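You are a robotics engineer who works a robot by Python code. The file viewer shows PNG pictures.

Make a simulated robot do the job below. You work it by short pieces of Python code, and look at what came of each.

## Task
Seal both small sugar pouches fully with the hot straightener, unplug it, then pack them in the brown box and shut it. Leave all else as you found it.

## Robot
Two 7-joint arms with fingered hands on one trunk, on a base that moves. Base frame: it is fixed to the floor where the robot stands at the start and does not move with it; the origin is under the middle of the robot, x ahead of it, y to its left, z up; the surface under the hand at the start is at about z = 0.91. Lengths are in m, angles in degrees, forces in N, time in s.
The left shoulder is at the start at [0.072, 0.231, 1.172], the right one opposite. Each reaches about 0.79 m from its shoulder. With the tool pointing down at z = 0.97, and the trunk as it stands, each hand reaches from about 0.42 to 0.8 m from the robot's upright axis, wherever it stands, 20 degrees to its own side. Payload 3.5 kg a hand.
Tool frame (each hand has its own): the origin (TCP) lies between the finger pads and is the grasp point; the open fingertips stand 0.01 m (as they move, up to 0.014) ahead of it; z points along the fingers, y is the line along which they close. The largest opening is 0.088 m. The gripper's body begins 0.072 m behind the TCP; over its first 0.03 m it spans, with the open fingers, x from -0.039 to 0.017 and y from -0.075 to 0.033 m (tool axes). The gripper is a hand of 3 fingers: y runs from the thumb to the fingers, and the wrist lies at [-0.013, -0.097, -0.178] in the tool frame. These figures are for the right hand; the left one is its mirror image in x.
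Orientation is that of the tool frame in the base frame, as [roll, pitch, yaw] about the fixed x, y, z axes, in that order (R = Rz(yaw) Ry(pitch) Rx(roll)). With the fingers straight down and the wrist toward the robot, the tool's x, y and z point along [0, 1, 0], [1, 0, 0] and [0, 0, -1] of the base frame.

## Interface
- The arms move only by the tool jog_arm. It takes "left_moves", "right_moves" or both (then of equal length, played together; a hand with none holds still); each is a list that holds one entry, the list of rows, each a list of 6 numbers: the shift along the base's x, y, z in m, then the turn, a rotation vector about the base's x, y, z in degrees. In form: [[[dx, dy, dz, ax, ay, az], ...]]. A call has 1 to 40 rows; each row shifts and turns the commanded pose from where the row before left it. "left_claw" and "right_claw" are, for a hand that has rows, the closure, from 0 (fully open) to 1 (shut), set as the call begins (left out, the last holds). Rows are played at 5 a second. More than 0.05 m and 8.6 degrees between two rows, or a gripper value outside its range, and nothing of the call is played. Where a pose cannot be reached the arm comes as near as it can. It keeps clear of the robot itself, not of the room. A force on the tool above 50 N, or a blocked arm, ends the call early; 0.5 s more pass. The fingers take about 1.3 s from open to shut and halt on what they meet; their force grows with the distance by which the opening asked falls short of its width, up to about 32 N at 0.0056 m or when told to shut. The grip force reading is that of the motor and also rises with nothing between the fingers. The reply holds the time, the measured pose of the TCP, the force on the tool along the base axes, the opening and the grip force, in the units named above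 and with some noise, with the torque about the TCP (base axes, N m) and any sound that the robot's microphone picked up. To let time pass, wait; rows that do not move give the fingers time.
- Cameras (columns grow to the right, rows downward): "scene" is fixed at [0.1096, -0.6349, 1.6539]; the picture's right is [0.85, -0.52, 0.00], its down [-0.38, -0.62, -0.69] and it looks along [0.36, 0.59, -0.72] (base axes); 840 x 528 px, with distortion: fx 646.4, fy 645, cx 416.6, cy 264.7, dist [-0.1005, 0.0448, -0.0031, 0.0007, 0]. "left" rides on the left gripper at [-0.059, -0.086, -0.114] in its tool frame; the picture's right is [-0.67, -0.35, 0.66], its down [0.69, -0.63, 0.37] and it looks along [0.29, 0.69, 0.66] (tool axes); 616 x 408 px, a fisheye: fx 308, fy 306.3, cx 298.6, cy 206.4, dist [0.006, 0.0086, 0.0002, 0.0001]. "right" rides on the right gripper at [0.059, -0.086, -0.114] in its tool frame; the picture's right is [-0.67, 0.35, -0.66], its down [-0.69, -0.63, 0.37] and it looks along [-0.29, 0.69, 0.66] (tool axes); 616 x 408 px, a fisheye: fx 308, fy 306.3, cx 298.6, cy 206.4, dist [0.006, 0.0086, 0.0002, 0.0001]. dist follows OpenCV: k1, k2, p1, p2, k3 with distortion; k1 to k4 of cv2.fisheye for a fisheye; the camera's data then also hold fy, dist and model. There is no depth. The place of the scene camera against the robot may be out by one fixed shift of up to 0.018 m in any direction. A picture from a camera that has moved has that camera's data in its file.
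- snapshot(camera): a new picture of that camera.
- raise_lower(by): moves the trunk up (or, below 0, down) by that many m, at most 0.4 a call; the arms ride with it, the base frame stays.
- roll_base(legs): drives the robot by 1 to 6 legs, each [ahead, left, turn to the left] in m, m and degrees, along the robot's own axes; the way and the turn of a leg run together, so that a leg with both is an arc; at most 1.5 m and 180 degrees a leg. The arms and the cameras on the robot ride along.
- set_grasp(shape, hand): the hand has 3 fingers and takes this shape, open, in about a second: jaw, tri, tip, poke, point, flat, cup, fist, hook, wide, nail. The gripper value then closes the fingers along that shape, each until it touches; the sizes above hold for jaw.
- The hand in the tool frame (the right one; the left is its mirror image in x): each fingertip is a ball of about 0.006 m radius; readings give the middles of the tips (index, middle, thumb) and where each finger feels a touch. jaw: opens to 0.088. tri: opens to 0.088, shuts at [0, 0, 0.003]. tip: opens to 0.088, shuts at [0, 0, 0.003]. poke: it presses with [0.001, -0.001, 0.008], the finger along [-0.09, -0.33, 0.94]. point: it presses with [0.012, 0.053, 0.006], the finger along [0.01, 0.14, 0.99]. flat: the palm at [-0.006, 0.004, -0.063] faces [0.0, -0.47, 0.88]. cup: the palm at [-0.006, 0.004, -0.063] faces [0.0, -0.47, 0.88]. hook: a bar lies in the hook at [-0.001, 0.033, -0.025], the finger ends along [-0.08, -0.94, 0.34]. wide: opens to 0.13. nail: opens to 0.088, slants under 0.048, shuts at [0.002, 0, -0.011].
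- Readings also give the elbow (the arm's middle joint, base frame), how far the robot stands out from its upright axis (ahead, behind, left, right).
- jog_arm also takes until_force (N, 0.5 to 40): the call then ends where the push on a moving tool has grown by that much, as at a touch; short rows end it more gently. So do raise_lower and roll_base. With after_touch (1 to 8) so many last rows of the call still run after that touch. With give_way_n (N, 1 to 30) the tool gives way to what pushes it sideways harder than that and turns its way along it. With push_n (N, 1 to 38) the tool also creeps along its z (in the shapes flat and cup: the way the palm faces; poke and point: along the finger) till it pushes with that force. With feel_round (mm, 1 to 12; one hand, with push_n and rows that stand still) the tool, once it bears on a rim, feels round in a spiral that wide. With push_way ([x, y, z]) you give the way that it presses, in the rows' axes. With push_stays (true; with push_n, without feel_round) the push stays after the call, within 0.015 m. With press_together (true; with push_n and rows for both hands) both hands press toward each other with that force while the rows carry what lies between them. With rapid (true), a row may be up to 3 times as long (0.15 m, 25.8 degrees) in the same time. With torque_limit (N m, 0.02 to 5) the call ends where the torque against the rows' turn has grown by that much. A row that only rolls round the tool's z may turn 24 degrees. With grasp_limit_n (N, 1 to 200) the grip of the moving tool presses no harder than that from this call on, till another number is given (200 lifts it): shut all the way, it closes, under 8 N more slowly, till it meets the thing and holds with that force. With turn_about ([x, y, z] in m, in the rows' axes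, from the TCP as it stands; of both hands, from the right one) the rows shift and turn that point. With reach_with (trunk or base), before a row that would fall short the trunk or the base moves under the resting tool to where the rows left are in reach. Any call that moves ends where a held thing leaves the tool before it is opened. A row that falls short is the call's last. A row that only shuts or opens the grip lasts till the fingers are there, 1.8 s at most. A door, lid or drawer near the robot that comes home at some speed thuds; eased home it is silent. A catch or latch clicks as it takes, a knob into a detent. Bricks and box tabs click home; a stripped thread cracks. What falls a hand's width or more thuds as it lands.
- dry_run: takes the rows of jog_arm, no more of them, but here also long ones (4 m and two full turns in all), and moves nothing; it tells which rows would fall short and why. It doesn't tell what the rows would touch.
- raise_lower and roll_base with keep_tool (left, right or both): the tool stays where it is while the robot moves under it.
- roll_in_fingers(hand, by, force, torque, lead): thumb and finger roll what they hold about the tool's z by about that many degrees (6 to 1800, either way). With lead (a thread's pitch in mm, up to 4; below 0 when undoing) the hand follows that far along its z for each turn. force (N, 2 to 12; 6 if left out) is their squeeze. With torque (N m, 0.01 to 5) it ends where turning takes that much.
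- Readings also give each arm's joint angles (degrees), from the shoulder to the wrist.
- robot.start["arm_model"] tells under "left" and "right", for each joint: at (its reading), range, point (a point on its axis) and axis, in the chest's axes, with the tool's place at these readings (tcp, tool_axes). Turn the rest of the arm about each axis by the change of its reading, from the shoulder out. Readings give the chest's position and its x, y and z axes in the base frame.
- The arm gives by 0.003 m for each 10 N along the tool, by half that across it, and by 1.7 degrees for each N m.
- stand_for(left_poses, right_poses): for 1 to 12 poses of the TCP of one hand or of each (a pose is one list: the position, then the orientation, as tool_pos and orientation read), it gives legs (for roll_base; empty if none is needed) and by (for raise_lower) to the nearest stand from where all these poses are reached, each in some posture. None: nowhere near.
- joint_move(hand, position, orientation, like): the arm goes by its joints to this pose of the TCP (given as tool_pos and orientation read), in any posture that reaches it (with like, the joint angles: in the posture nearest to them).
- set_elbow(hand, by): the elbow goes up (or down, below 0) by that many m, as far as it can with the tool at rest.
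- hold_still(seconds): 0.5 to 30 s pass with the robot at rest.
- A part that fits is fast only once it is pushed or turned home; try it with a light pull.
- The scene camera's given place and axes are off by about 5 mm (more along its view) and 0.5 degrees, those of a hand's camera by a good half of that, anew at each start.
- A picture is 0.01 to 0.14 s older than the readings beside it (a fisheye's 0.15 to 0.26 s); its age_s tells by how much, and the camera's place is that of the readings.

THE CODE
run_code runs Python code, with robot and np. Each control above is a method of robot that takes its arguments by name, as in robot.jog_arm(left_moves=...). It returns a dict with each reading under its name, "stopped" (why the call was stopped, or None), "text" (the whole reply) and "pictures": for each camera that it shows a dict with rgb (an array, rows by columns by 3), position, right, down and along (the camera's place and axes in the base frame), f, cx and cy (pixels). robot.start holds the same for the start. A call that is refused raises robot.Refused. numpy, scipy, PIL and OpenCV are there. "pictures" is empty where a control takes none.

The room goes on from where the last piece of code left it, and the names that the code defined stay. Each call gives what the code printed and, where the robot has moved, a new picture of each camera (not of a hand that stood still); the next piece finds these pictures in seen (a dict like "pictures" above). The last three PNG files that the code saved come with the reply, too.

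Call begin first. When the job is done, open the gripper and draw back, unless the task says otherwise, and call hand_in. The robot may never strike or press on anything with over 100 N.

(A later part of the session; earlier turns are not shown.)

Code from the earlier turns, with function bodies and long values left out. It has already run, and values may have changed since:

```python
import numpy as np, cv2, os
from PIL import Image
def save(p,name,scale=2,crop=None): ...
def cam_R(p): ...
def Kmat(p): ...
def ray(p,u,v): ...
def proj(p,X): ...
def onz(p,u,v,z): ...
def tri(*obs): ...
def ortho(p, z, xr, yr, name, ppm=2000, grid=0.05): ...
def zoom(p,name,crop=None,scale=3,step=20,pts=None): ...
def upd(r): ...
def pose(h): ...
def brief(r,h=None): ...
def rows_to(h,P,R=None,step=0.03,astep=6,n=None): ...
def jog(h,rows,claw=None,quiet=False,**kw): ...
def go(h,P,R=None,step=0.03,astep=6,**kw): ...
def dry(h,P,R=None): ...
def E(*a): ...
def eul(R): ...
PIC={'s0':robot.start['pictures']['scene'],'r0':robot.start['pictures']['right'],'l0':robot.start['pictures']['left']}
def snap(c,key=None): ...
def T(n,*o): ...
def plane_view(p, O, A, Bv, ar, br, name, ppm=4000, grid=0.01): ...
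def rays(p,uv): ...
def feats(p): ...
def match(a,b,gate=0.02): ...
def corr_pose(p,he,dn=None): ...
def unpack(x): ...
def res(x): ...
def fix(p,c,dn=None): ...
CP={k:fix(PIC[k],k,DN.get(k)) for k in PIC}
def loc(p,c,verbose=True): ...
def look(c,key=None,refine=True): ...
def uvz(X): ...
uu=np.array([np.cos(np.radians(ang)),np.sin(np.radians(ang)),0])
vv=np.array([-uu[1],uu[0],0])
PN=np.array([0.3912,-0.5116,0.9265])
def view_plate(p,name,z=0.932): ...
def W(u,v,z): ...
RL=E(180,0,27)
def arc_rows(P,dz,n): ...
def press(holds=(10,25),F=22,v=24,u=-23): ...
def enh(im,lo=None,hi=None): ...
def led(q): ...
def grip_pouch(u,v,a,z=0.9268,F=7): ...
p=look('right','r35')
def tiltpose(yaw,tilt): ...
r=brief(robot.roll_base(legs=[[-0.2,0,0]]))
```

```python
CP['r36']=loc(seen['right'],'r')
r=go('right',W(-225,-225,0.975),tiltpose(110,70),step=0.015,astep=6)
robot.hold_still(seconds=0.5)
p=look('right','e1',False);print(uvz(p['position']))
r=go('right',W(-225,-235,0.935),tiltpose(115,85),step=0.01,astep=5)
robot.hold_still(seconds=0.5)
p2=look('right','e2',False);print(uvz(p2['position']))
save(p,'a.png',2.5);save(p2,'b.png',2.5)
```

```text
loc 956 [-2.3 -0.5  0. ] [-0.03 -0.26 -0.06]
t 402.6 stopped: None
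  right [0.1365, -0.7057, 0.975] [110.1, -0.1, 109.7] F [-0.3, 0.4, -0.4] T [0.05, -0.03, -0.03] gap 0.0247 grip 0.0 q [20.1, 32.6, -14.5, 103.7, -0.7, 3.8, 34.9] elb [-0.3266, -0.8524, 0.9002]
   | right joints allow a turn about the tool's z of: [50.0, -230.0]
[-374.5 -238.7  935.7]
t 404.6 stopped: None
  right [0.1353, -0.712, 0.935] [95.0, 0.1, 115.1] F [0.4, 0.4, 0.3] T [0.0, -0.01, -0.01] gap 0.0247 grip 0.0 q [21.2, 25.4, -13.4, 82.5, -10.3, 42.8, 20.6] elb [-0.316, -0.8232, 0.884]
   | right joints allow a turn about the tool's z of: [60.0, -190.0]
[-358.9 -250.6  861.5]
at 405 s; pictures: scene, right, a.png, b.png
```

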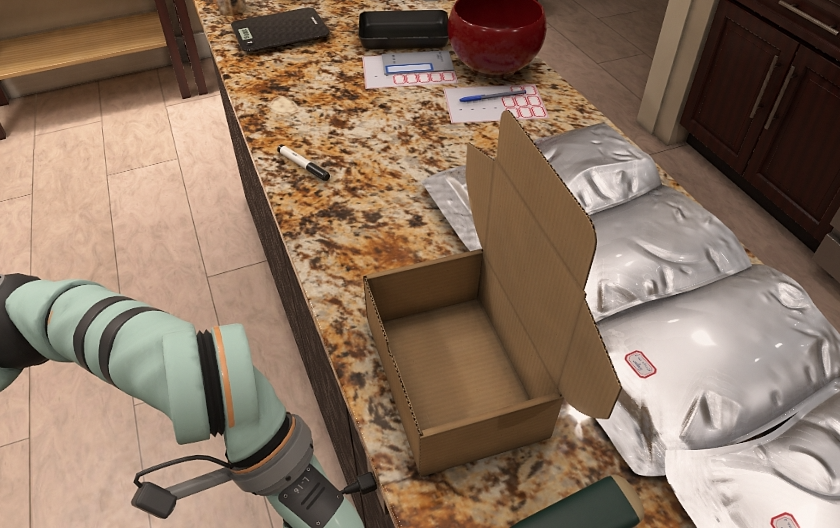

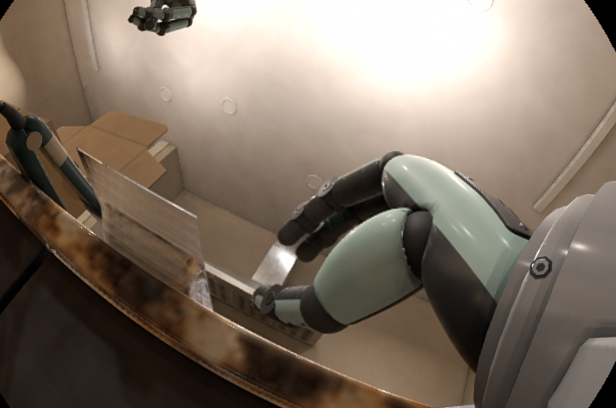

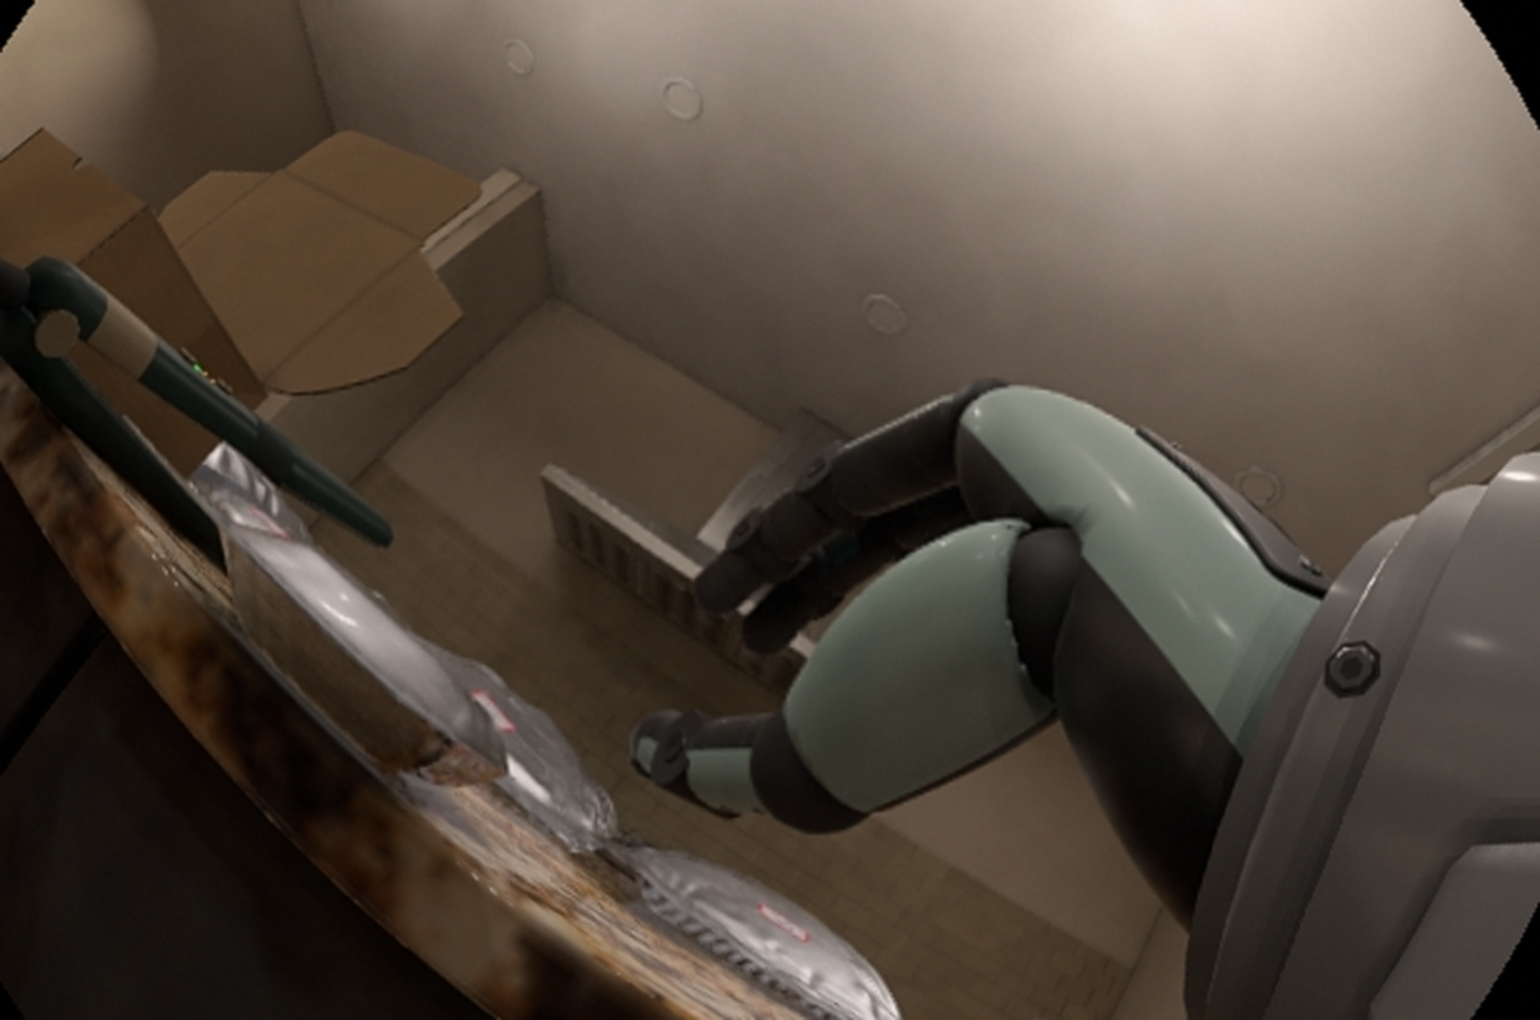

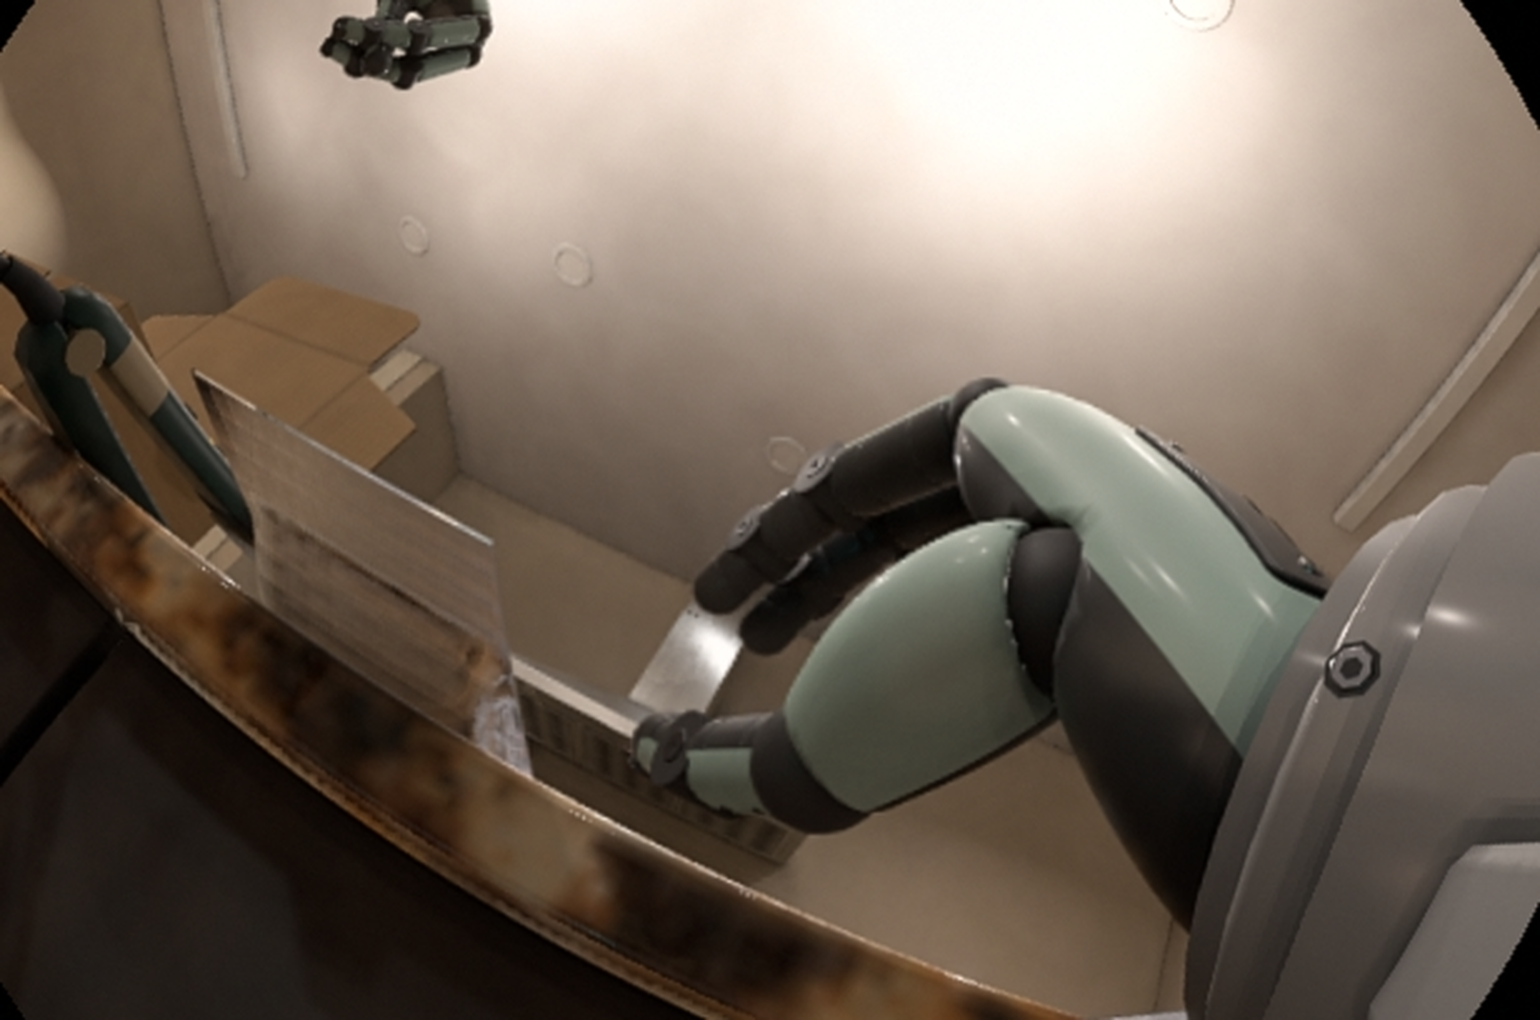

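```python
r=go('right',W(-235,-260,0.985),tiltpose(90,70),step=0.015,astep=6,quiet=True)
dry('right',W(-200,-420,0.985),tiltpose(30,70))
r=go('right',W(-205,-420,0.985),tiltpose(35,70),step=0.015,astep=6)
robot.hold_still(seconds=0.5)
p3=look('right','e3',False);print(uvz(p3['position']))
def pinhole(p,target,name=None,f=1400,size=(800,600),up=(0,0,1)):
    a=np.array(target)-p['position'];dist=np.linalg.norm(a);a/=dist
    rr=np.cross(a,up);rr/=np.linalg.norm(rr);up2=np.cross(rr,a)
    w=size[0]/f*dist/2;h=size[1]/f*dist/2
    return plane_view(p,target,rr,up2,(-w,w),(-h,h),name,ppm=f/dist,grid=0)[:size[1]-2,:size[0]-2]
A=[pinhole(CP['e1'],W(-220,-130,0.93),size=(1300,400),f=1900),pinhole(CP['e2'],W(-220,-130,0.93),size=(1300,500),f=1900),pinhole(p3,W(-92,-410,0.93),size=(1300,400),f=2400)]
Image.fromarray(np.vstack([enh(x,0,200) for x in A])).save('a.png')
```

```text
every row is in reach
right fingertips at the last pose, as now bent (base frame): [[0.145, -0.908, 1.001], [0.133, -0.915, 1.001], [0.134, -0.898, 0.966]]
t 409.8 stopped: None
  right [0.131, -0.9017, 0.9845] [109.8, -0.1, 34.8] F [0.5, -0.2, 0.0] T [0.01, -0.02, -0.01] gap 0.0247 grip 0.0 q [27.7, 12.3, -3.8, 94.2, -64.1, -66.5, 93.5] elb [-0.2731, -0.7615, 0.878]
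   | right joints allow a turn about the tool's z of: [80.0, -360.0]
[-256.1 -281.2  945.4]
at 410 s; pictures: scene, right, a.png
```

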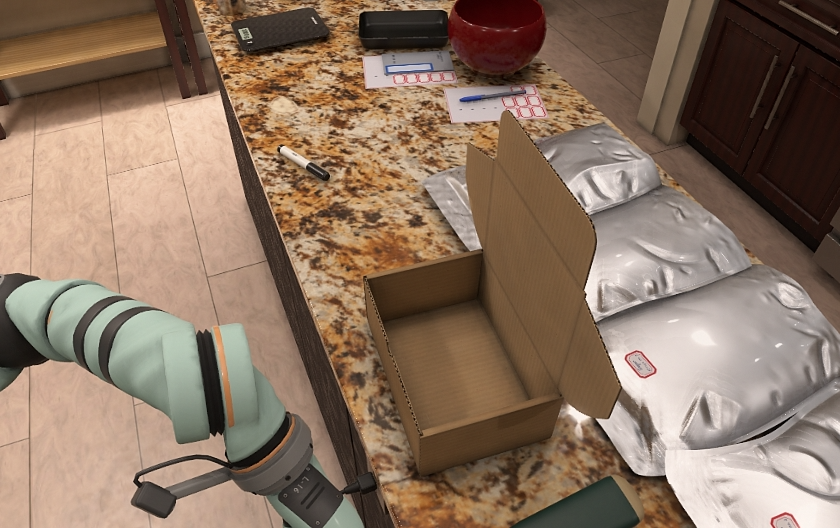

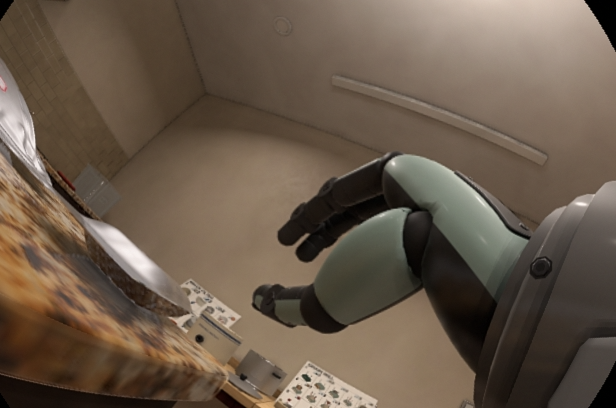

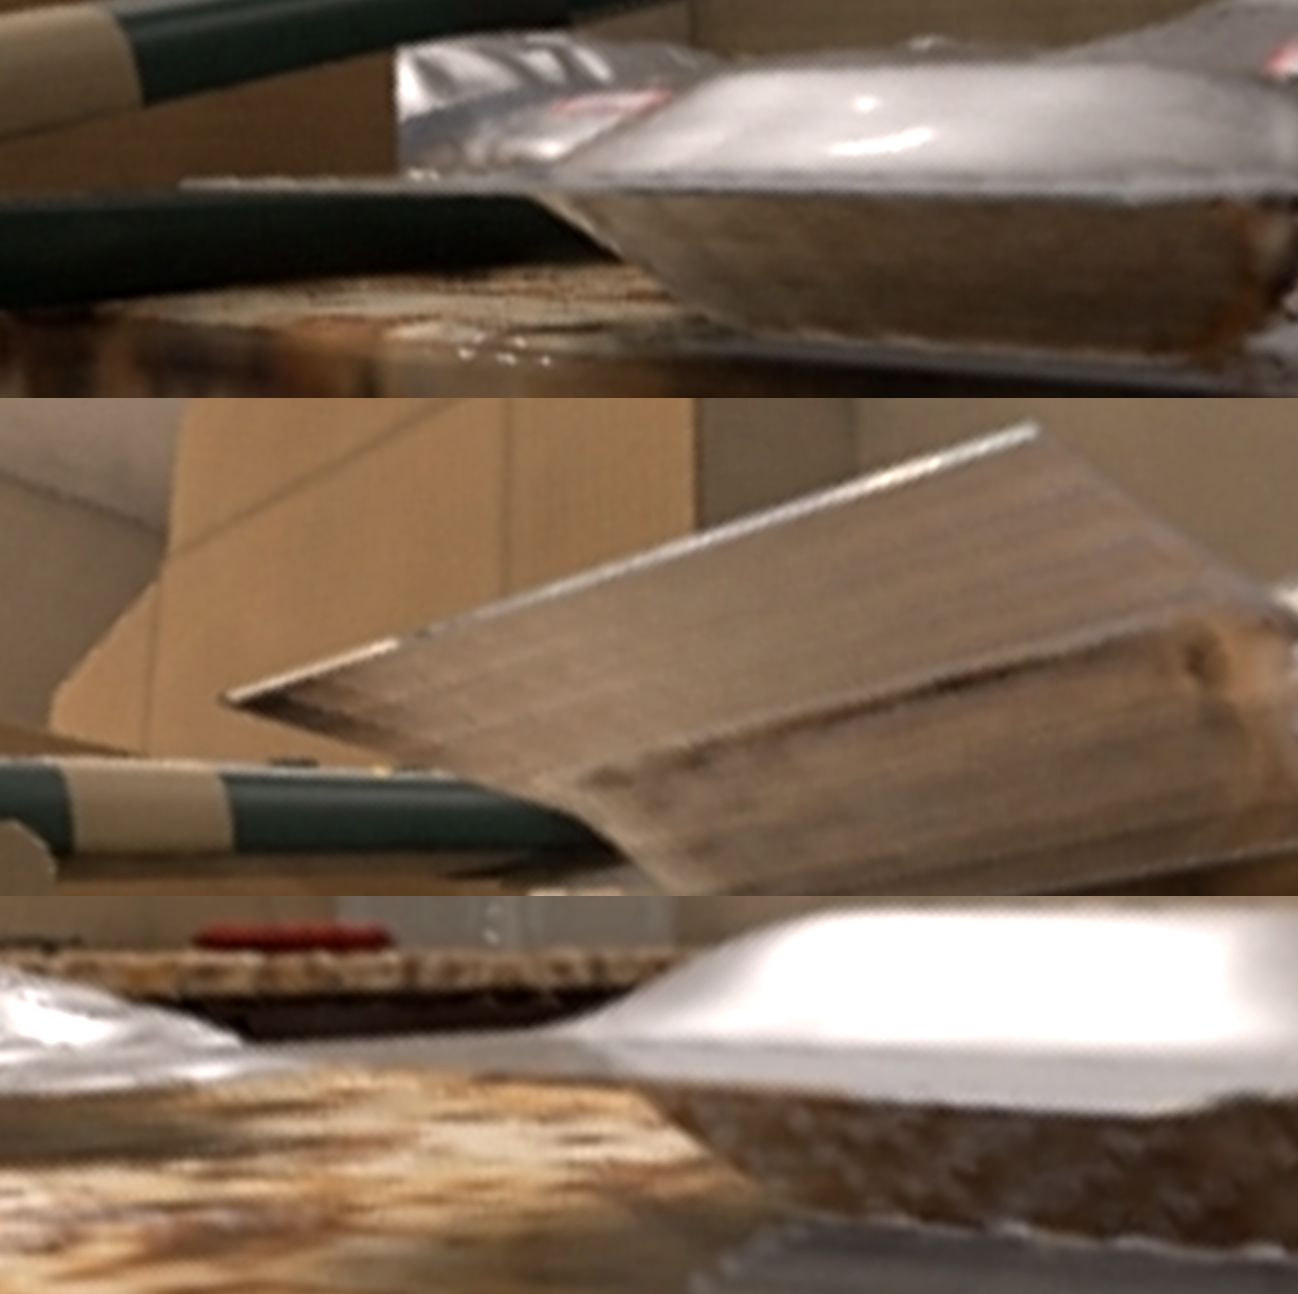

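```python
r=go('right',W(-260,-400,1.05),tiltpose(70,35),step=0.02,astep=7,quiet=True)
r=go('right',W(-280,-450,1.06),E(180,0,95),step=0.02,astep=7,claw=0.0,quiet=True)
r=brief(robot.roll_base(legs=[[0.2,0,0]]));print(r['robot x, y, heading'])
r=go('right',W(-66,-501,0.975),E(180,0,95.5),step=0.015)
robot.hold_still(seconds=0.5)
p=look('right','r37')
plane_view(p,[PN[0],PN[1],0.932],-vv,uu,(0.37,0.59),(-0.17,0.02),'a.png',ppm=5000)
```

```text
t 416.7 stopped: None
  left [0.3364, -0.4638, 1.1015] [-179.8, 0.2, 26.7] F [-0.2, 0.5, 0.0] T [0.07, 0.01, -0.01] gap 0.0 grip 32.2 q [89.0, 55.7, -52.4, 92.5, 117.8, -84.8, 26.6] elb [0.1641, -0.1395, 1.187]
  right [0.2466, -0.9483, 1.0587] [180.0, -0.4, 94.4] F [0.1, -0.2, 0.4] T [0.02, 0.01, -0.03] gap 0.1298 grip 0.1 q [46.9, 44.6, 19.3, 98.5, 102.2, -140.9, 50.1] elb [-0.0239, -0.9401, 1.0136]
[-0.2223, -0.4818, -8.3]
t 418.7 stopped: None
  right [0.257, -0.9987, 0.9738] [-179.6, 0.2, 95.7] F [-0.3, -0.6, -0.3] T [-0.01, 0.01, -0.02] gap 0.1298 grip 0.1 q [42.5, 35.7, 28.4, 89.0, 82.8, -128.3, 22.5] elb [-0.0333, -0.9112, 0.9695]
   | right joints allow a turn about the tool's z of: [160.0, -80.0]
loc 1353 [-0.2 -1.  -0.6] [-0.02 -0.04 -0.06]
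at 419 s; pictures: scene, right, left, a.png
```

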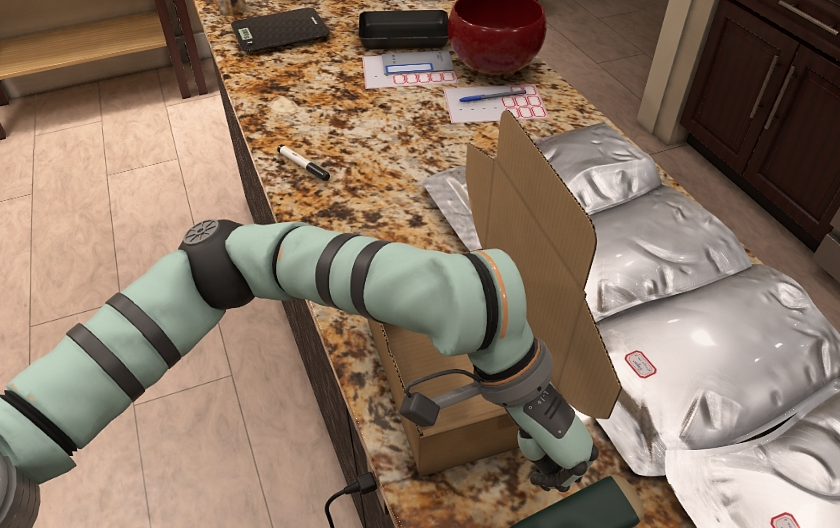

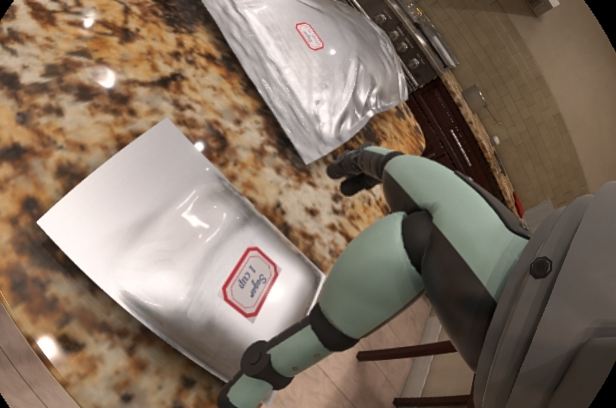

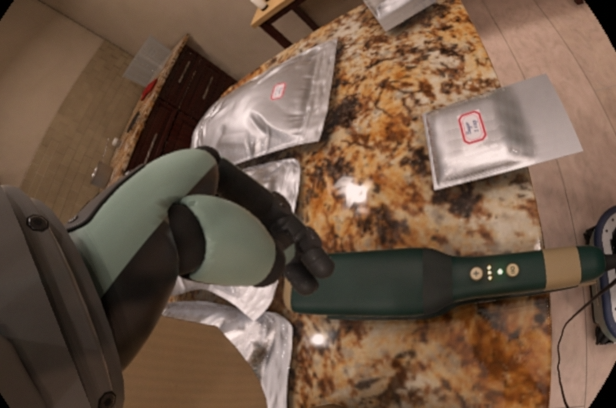

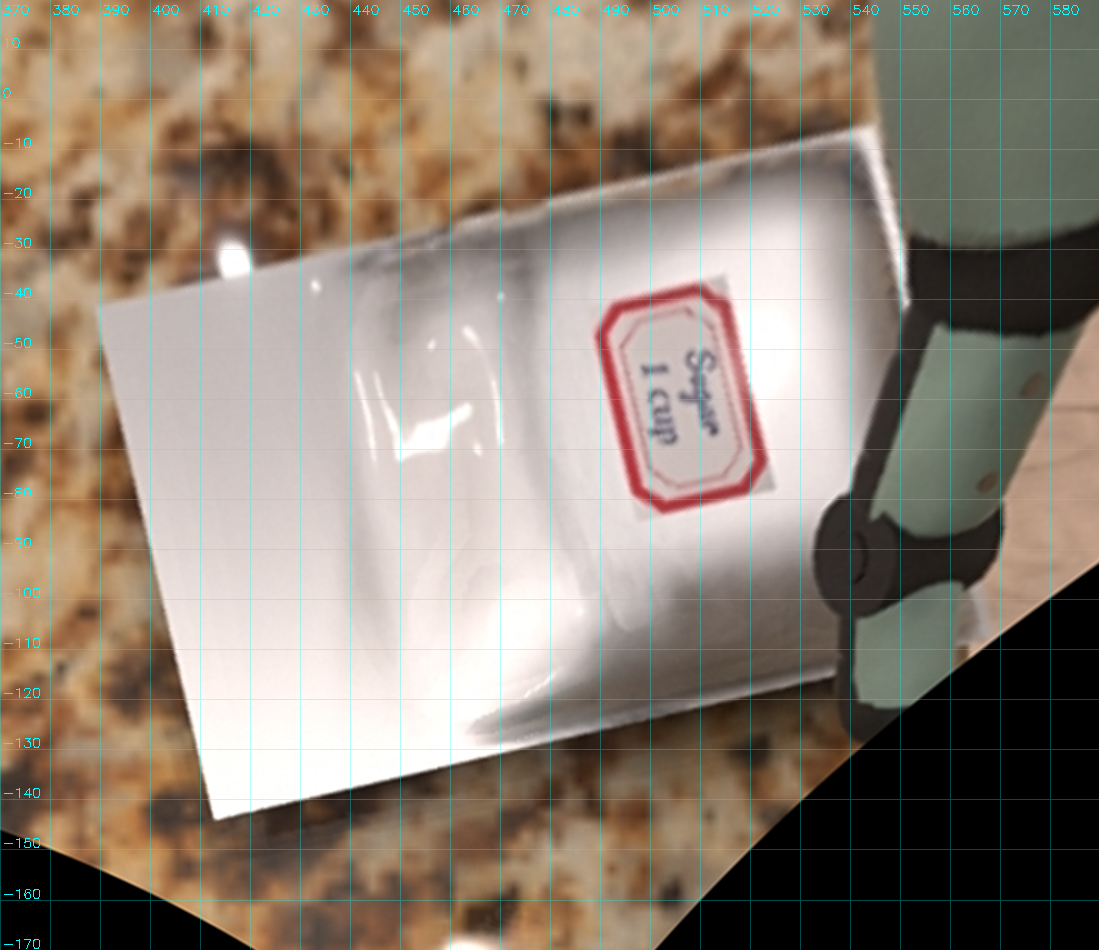

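```python
r=brief(robot.set_elbow(hand='right',by=0.07),'right')
r=grip_pouch(-69.5,-502.4,13.1)
r=go('right',W(-55,-450,0.9268),E(180,0,90),step=0.004,astep=1)
r=jog('right',[[0]*6]*2,quiet=True)
p=look('right','r38')
plane_view(p,[PN[0],PN[1],0.932],-vv,uu,(0.30,0.52),(-0.15,0.04),'a.png',ppm=4000)
```

```text
t 420.4 stopped: None
  right [0.257, -0.9988, 0.9735] [-179.5, 0.2, 95.6] F [-0.9, 0.7, 0.1] T [-0.02, 0.0, -0.01] gap 0.1298 grip 0.1 q [34.7, 61.9, 2.4, 88.4, 94.7, -95.7, 23.3] elb [-0.1014, -0.9897, 1.0389]
t 426.3 stopped: None
  right [0.2571, -0.9997, 0.9278] [-179.8, -0.3, 95.6] F [-1.4, -1.0, 2.7] T [0.04, 0.03, 0.01] gap 0.1005 grip 8.0 q [30.8, 58.2, 2.6, 87.3, 90.0, -90.1, 18.5] elb [-0.1129, -0.9832, 1.015]
   | left_mean force: [0.26, 0.07, -0.02]
   | right_mean force: [-0.45, -0.2, 1.47]
   | right_touch: [[0.0062, 0.0504, -0.0035], [-0.0094, 0.0499, -0.003], [0.001, -0.0554, -0.004]]
   | right joints allow a turn about the tool's z of: [100.0, -80.0]
[[0.005, 0.0539, 0.0005], [-0.0091, 0.053, 0.0009], [0.0006, -0.0592, -0.0043]]
t 429.4 stopped: None
  right [0.2753, -0.9486, 0.9287] [179.8, 0.2, 89.7] F [-1.6, -2.1, 5.6] T [0.06, 0.11, -0.02] gap 0.098 grip 6.9 q [33.5, 55.9, -3.6, 94.4, 81.4, -91.0, 34.7] elb [-0.0948, -0.9741, 1.0073]
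   | right_touch: [[0.0053, 0.0485, -0.0039], [-0.0095, 0.0488, -0.0037], [-0.0005, -0.0568, -0.0038]]
   | right joints allow a turn about the tool's z of: [80.0, -100.0]
loc 638 [-0.1 -1.  -1.1] [ 0.01 -0.05 -0.06]
at 430 s; pictures: scene, right, a.png
```

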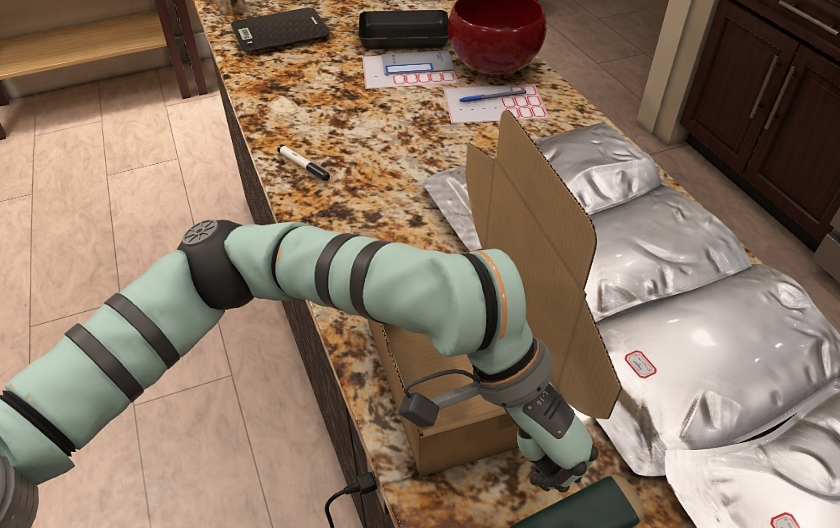

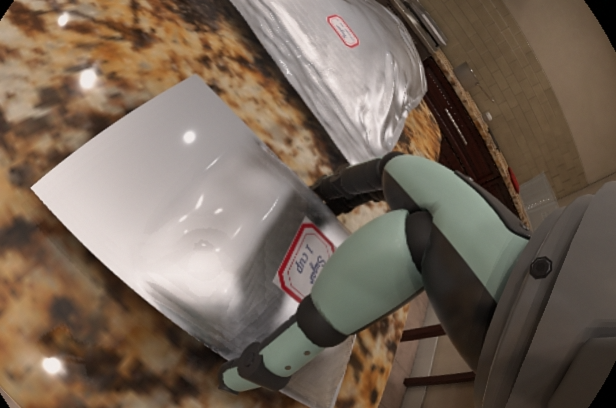

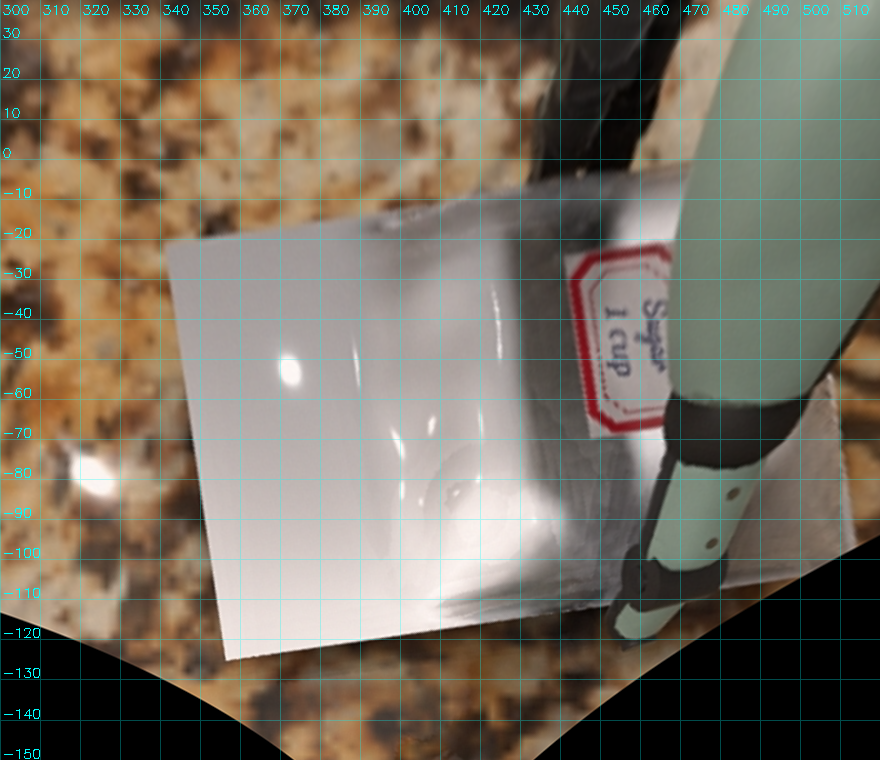

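```python
r=go('right',W(-8,-365,0.9272),E(180,0,81.5),step=0.004,astep=1)
r=go('right',W(2,-310,0.9272),E(180,0,81.5),step=0.004,astep=1)
r=jog('right',[[0]*6]*2,quiet=True)
p=look('right','r39')
plane_view(p,[PN[0],PN[1],0.932],-vv,uu,(0.12,0.38),(-0.10,0.11),'a.png',ppm=4000)
```

```text
t 435.0 stopped: None
  right [0.331, -0.8726, 0.9272] [-180.0, -0.2, 81.9] F [-2.8, -2.4, 7.9] T [0.03, 0.04, -0.01] gap 0.1006 grip 7.0 q [45.3, 45.6, -14.2, 91.6, 69.1, -97.3, 53.6] elb [-0.0233, -0.93, 1.0003]
   | right_touch: [[0.0057, 0.0493, -0.0058], [-0.0089, 0.0491, -0.0044], [-0.0002, -0.0559, -0.0059]]
   | right joints allow a turn about the tool's z of: [120.0, -100.0]
t 438.4 stopped: None
  right [0.3527, -0.8176, 0.9271] [-179.9, -0.3, 81.2] F [-2.2, -2.3, 6.0] T [0.05, 0.06, 0.03] gap 0.1006 grip 7.2 q [50.1, 39.8, -19.0, 90.6, 65.2, -100.4, 60.5] elb [-0.0013, -0.9044, 0.998]
   | right_touch: [[0.0053, 0.0482, -0.0059], [-0.01, 0.0502, -0.0046], [-0.0007, -0.0554, -0.0053]]
   | right joints allow a turn about the tool's z of: [110.0, -100.0]
loc 514 [ 0.8  0.  -2. ] [ 0.01 -0.02 -0.04]
at 439 s; pictures: scene, right, a.png
```

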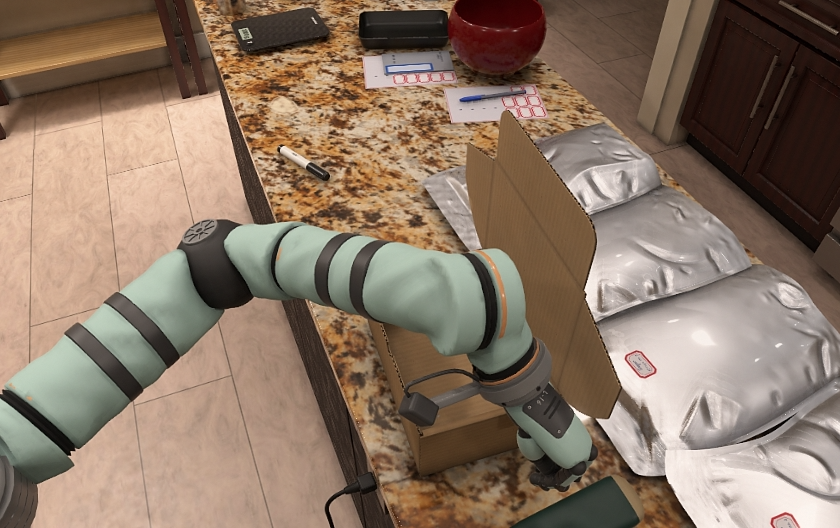

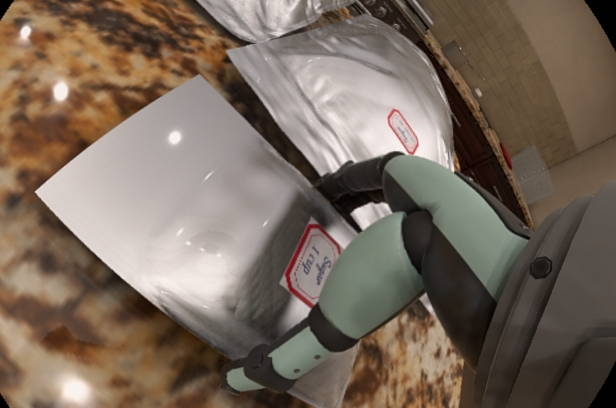

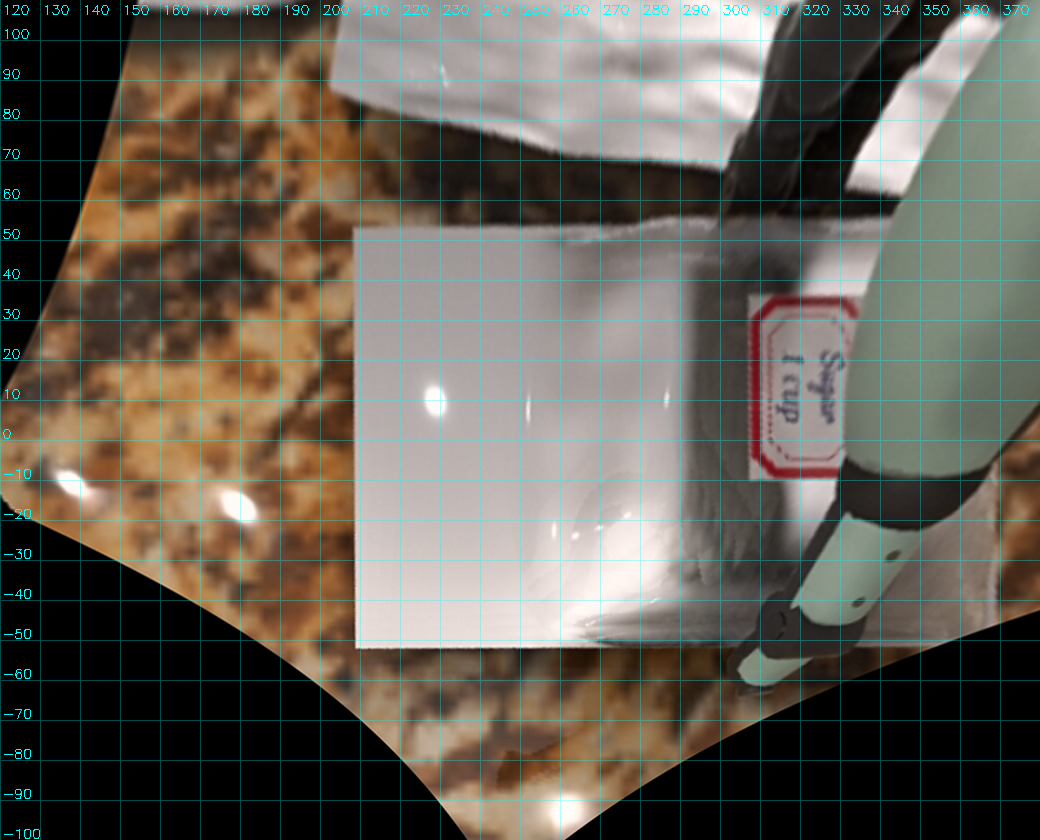

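```python
r=go('right',W(-2,-295,0.9275),E(180,0,81.5),step=0.004,quiet=True)
r=go('right',W(1,-230,0.9275),E(180,0,81.5),step=0.004)
r=go('right',W(3,-200,0.9275),E(180,0,81.5),step=0.004,quiet=True)
r=go('right',W(2,-125,0.9275),E(180,0,81.5),step=0.004)
r=jog('right',[[0]*6]*2,quiet=True)
p=look('right','r40');view_plate(p,'a.png')
```

```text
t 443.7 stopped: None
  right [0.3616, -0.7387, 0.9258] [-179.8, 0.1, 81.8] F [-1.4, -1.8, 3.8] T [0.04, 0.05, 0.03] gap 0.1015 grip 6.8 q [54.5, 32.0, -24.6, 91.3, 61.7, -106.2, 69.9] elb [0.0275, -0.8619, 0.9941]
   | right_touch: [[0.006, 0.0484, -0.0061], [-0.0104, 0.0498, -0.0053], [-0.0017, -0.0561, -0.0045]]
   | right joints allow a turn about the tool's z of: [100.0, -110.0]
t 449.9 stopped: None
  right [0.3763, -0.6372, 0.9278] [179.9, 0.1, 81.4] F [-0.3, -2.2, 2.0] T [0.03, 0.11, 0.05] gap 0.1018 grip 7.1 q [61.5, 19.7, -30.7, 84.7, 55.5, -109.9, 79.0] elb [0.0631, -0.7955, 0.9987]
   | right_touch: [[0.0045, 0.0493, -0.0052], [-0.011, 0.0497, -0.0034], [0.0001, -0.0574, -0.0045]]
   | right joints allow a turn about the tool's z of: [80.0, -100.0]
loc 866 [ 0.4 -0.3 -1. ] [-0.03  0.01 -0.04]
at 450 s; pictures: scene, right, a.png
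```

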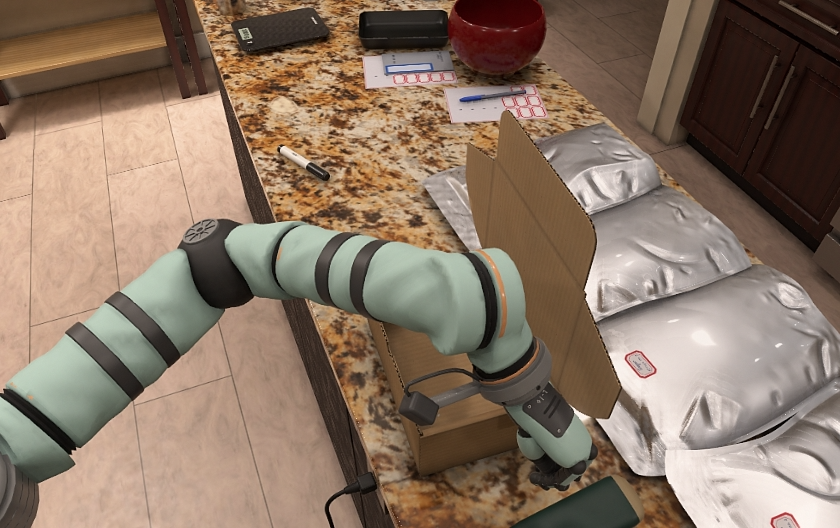

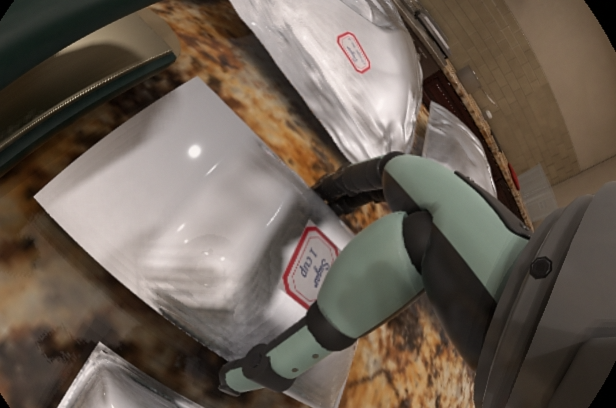

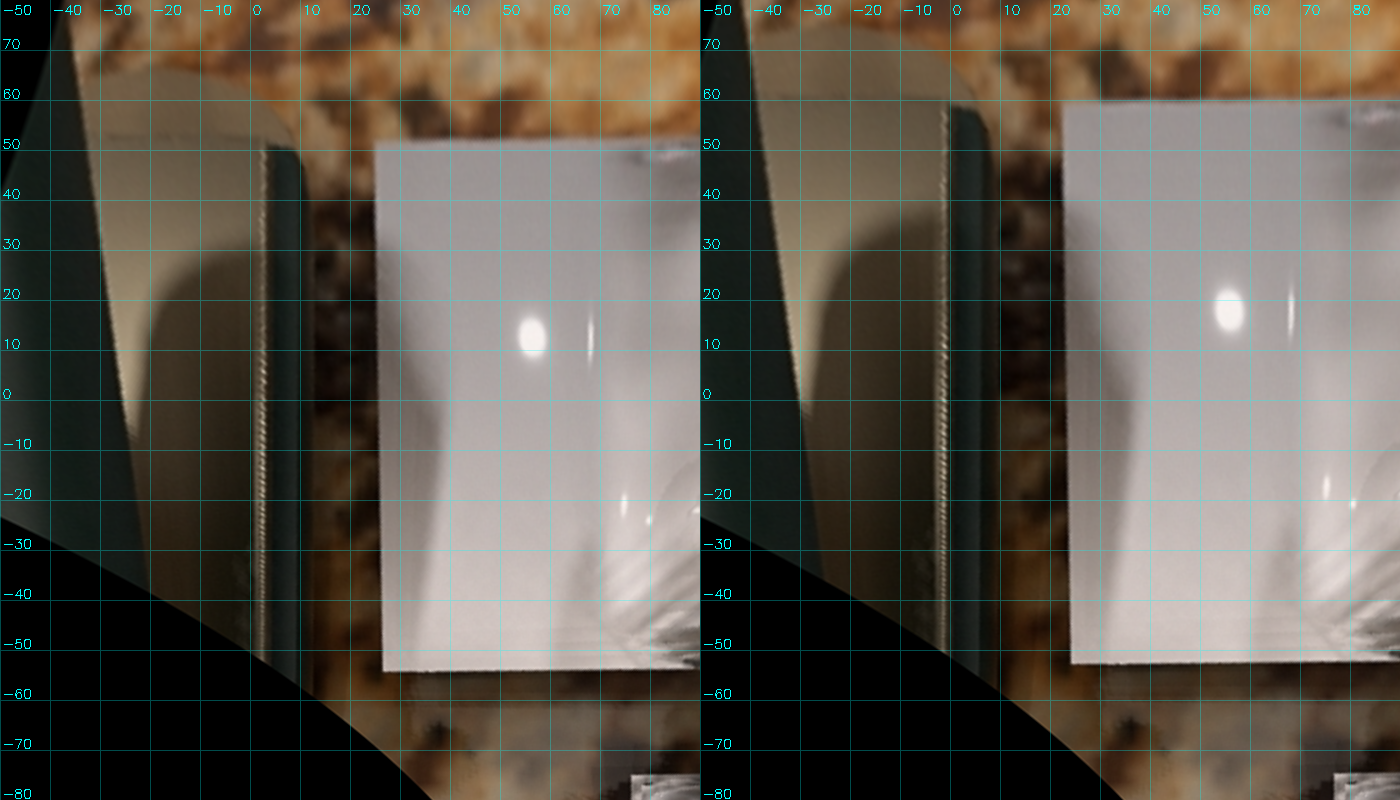

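```python
CP['pr_d']=loc(PIC['pr_d'],'r')
ims=[]
for k in ['pr_c','pr_d','pr_e']:
    ims.append(enh(plane_view(CP[k],W(0,-2,0.93),uu,[0,0,1],(-0.11,0.08),(-0.022,0.022),None,ppm=8000,grid=0.005),5,110))
Image.fromarray(np.vstack(ims)).save('a.png')
```

```text
loc 198 [ 1.   0.6 -0.9] [0.05 0.05 0.06]
at 450 s; pictures: a.png
```

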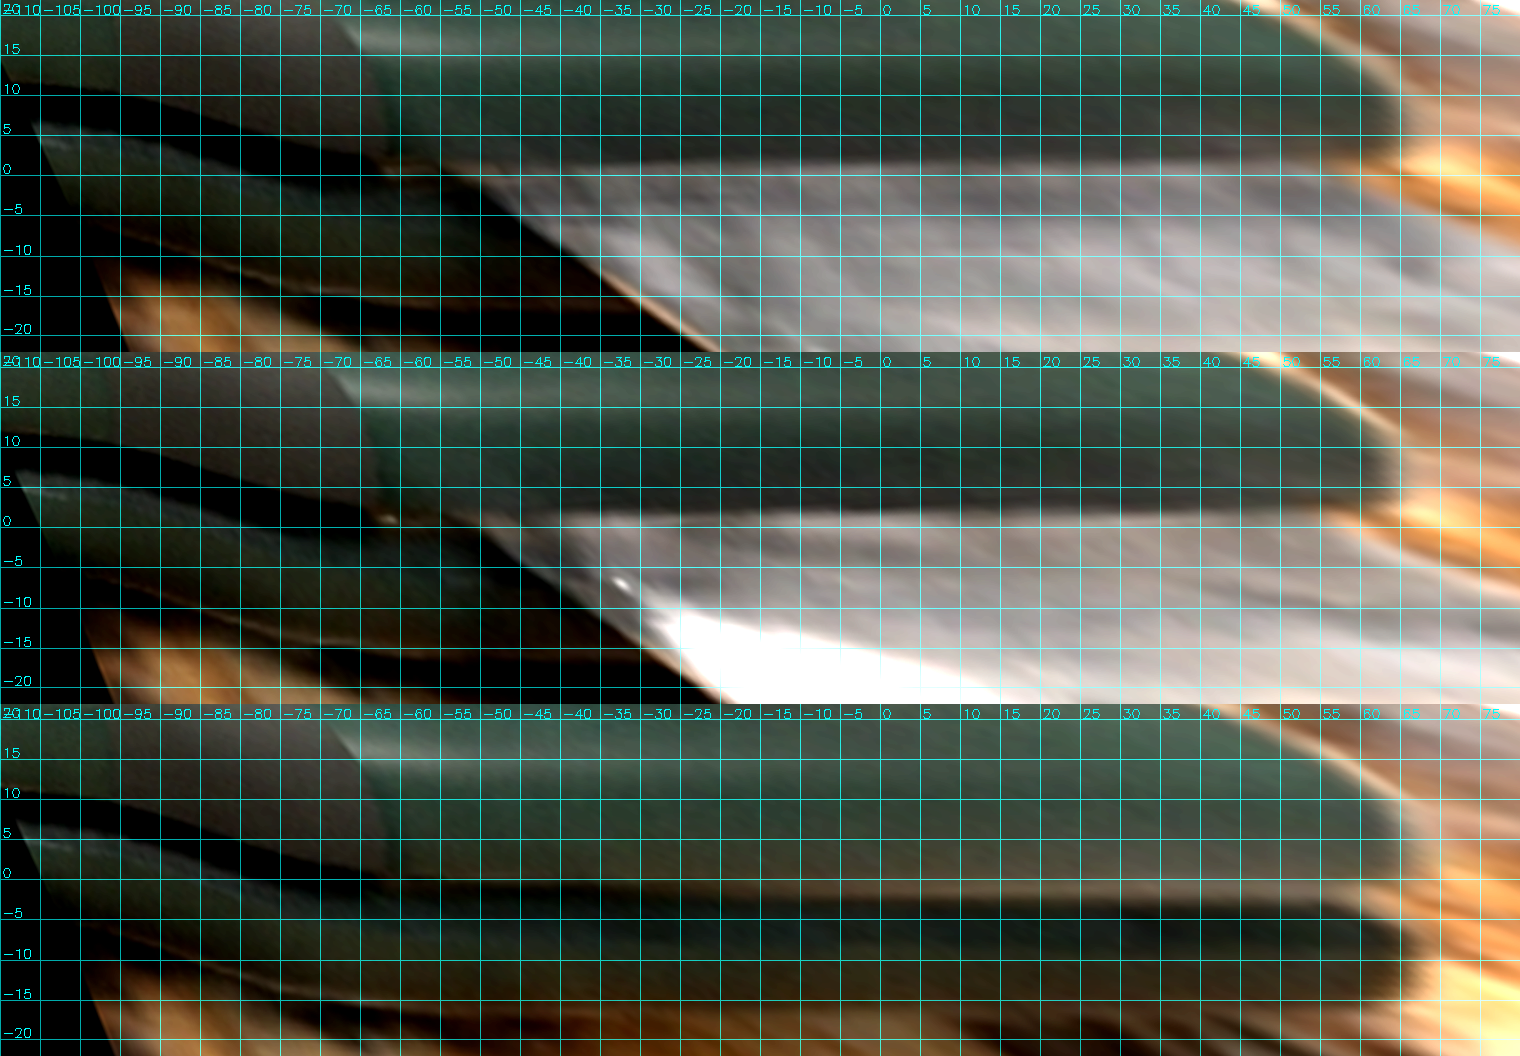

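```python
r=go('left',W(-23,27,1.06),RL,step=0.015,quiet=True)
r=go('left',W(-23,27,1.025),RL,step=0.01,quiet=True)
r=jog('right',[np.r_[(vv*0.055-uu*0.001)/16,0,0,-0.8/16]]*16,until_force=5)
p=look('right','r41');view_plate(p,'a.png')
```

```text
t 456.5 stopped: None
  right [0.3835, -0.5823, 0.9262] [-179.8, 0.0, 81.0] F [0.1, -1.8, 2.6] T [0.01, 0.08, 0.05] gap 0.101 grip 6.9 q [65.7, 12.6, -33.1, 78.1, 52.2, -110.1, 82.7] elb [0.0765, -0.7518, 1.0067]
   | right_touch: [[0.0044, 0.0496, -0.0056], [-0.01, 0.0494, -0.0044], [0.0001, -0.0552, -0.0047]]
   | right joints allow a turn about the tool's z of: [40.0, -100.0]
loc 535 [ 0.1  0.9 -0.5] [-0.1   0.02 -0.01]
at 457 s; pictures: scene, right, left, a.png
```

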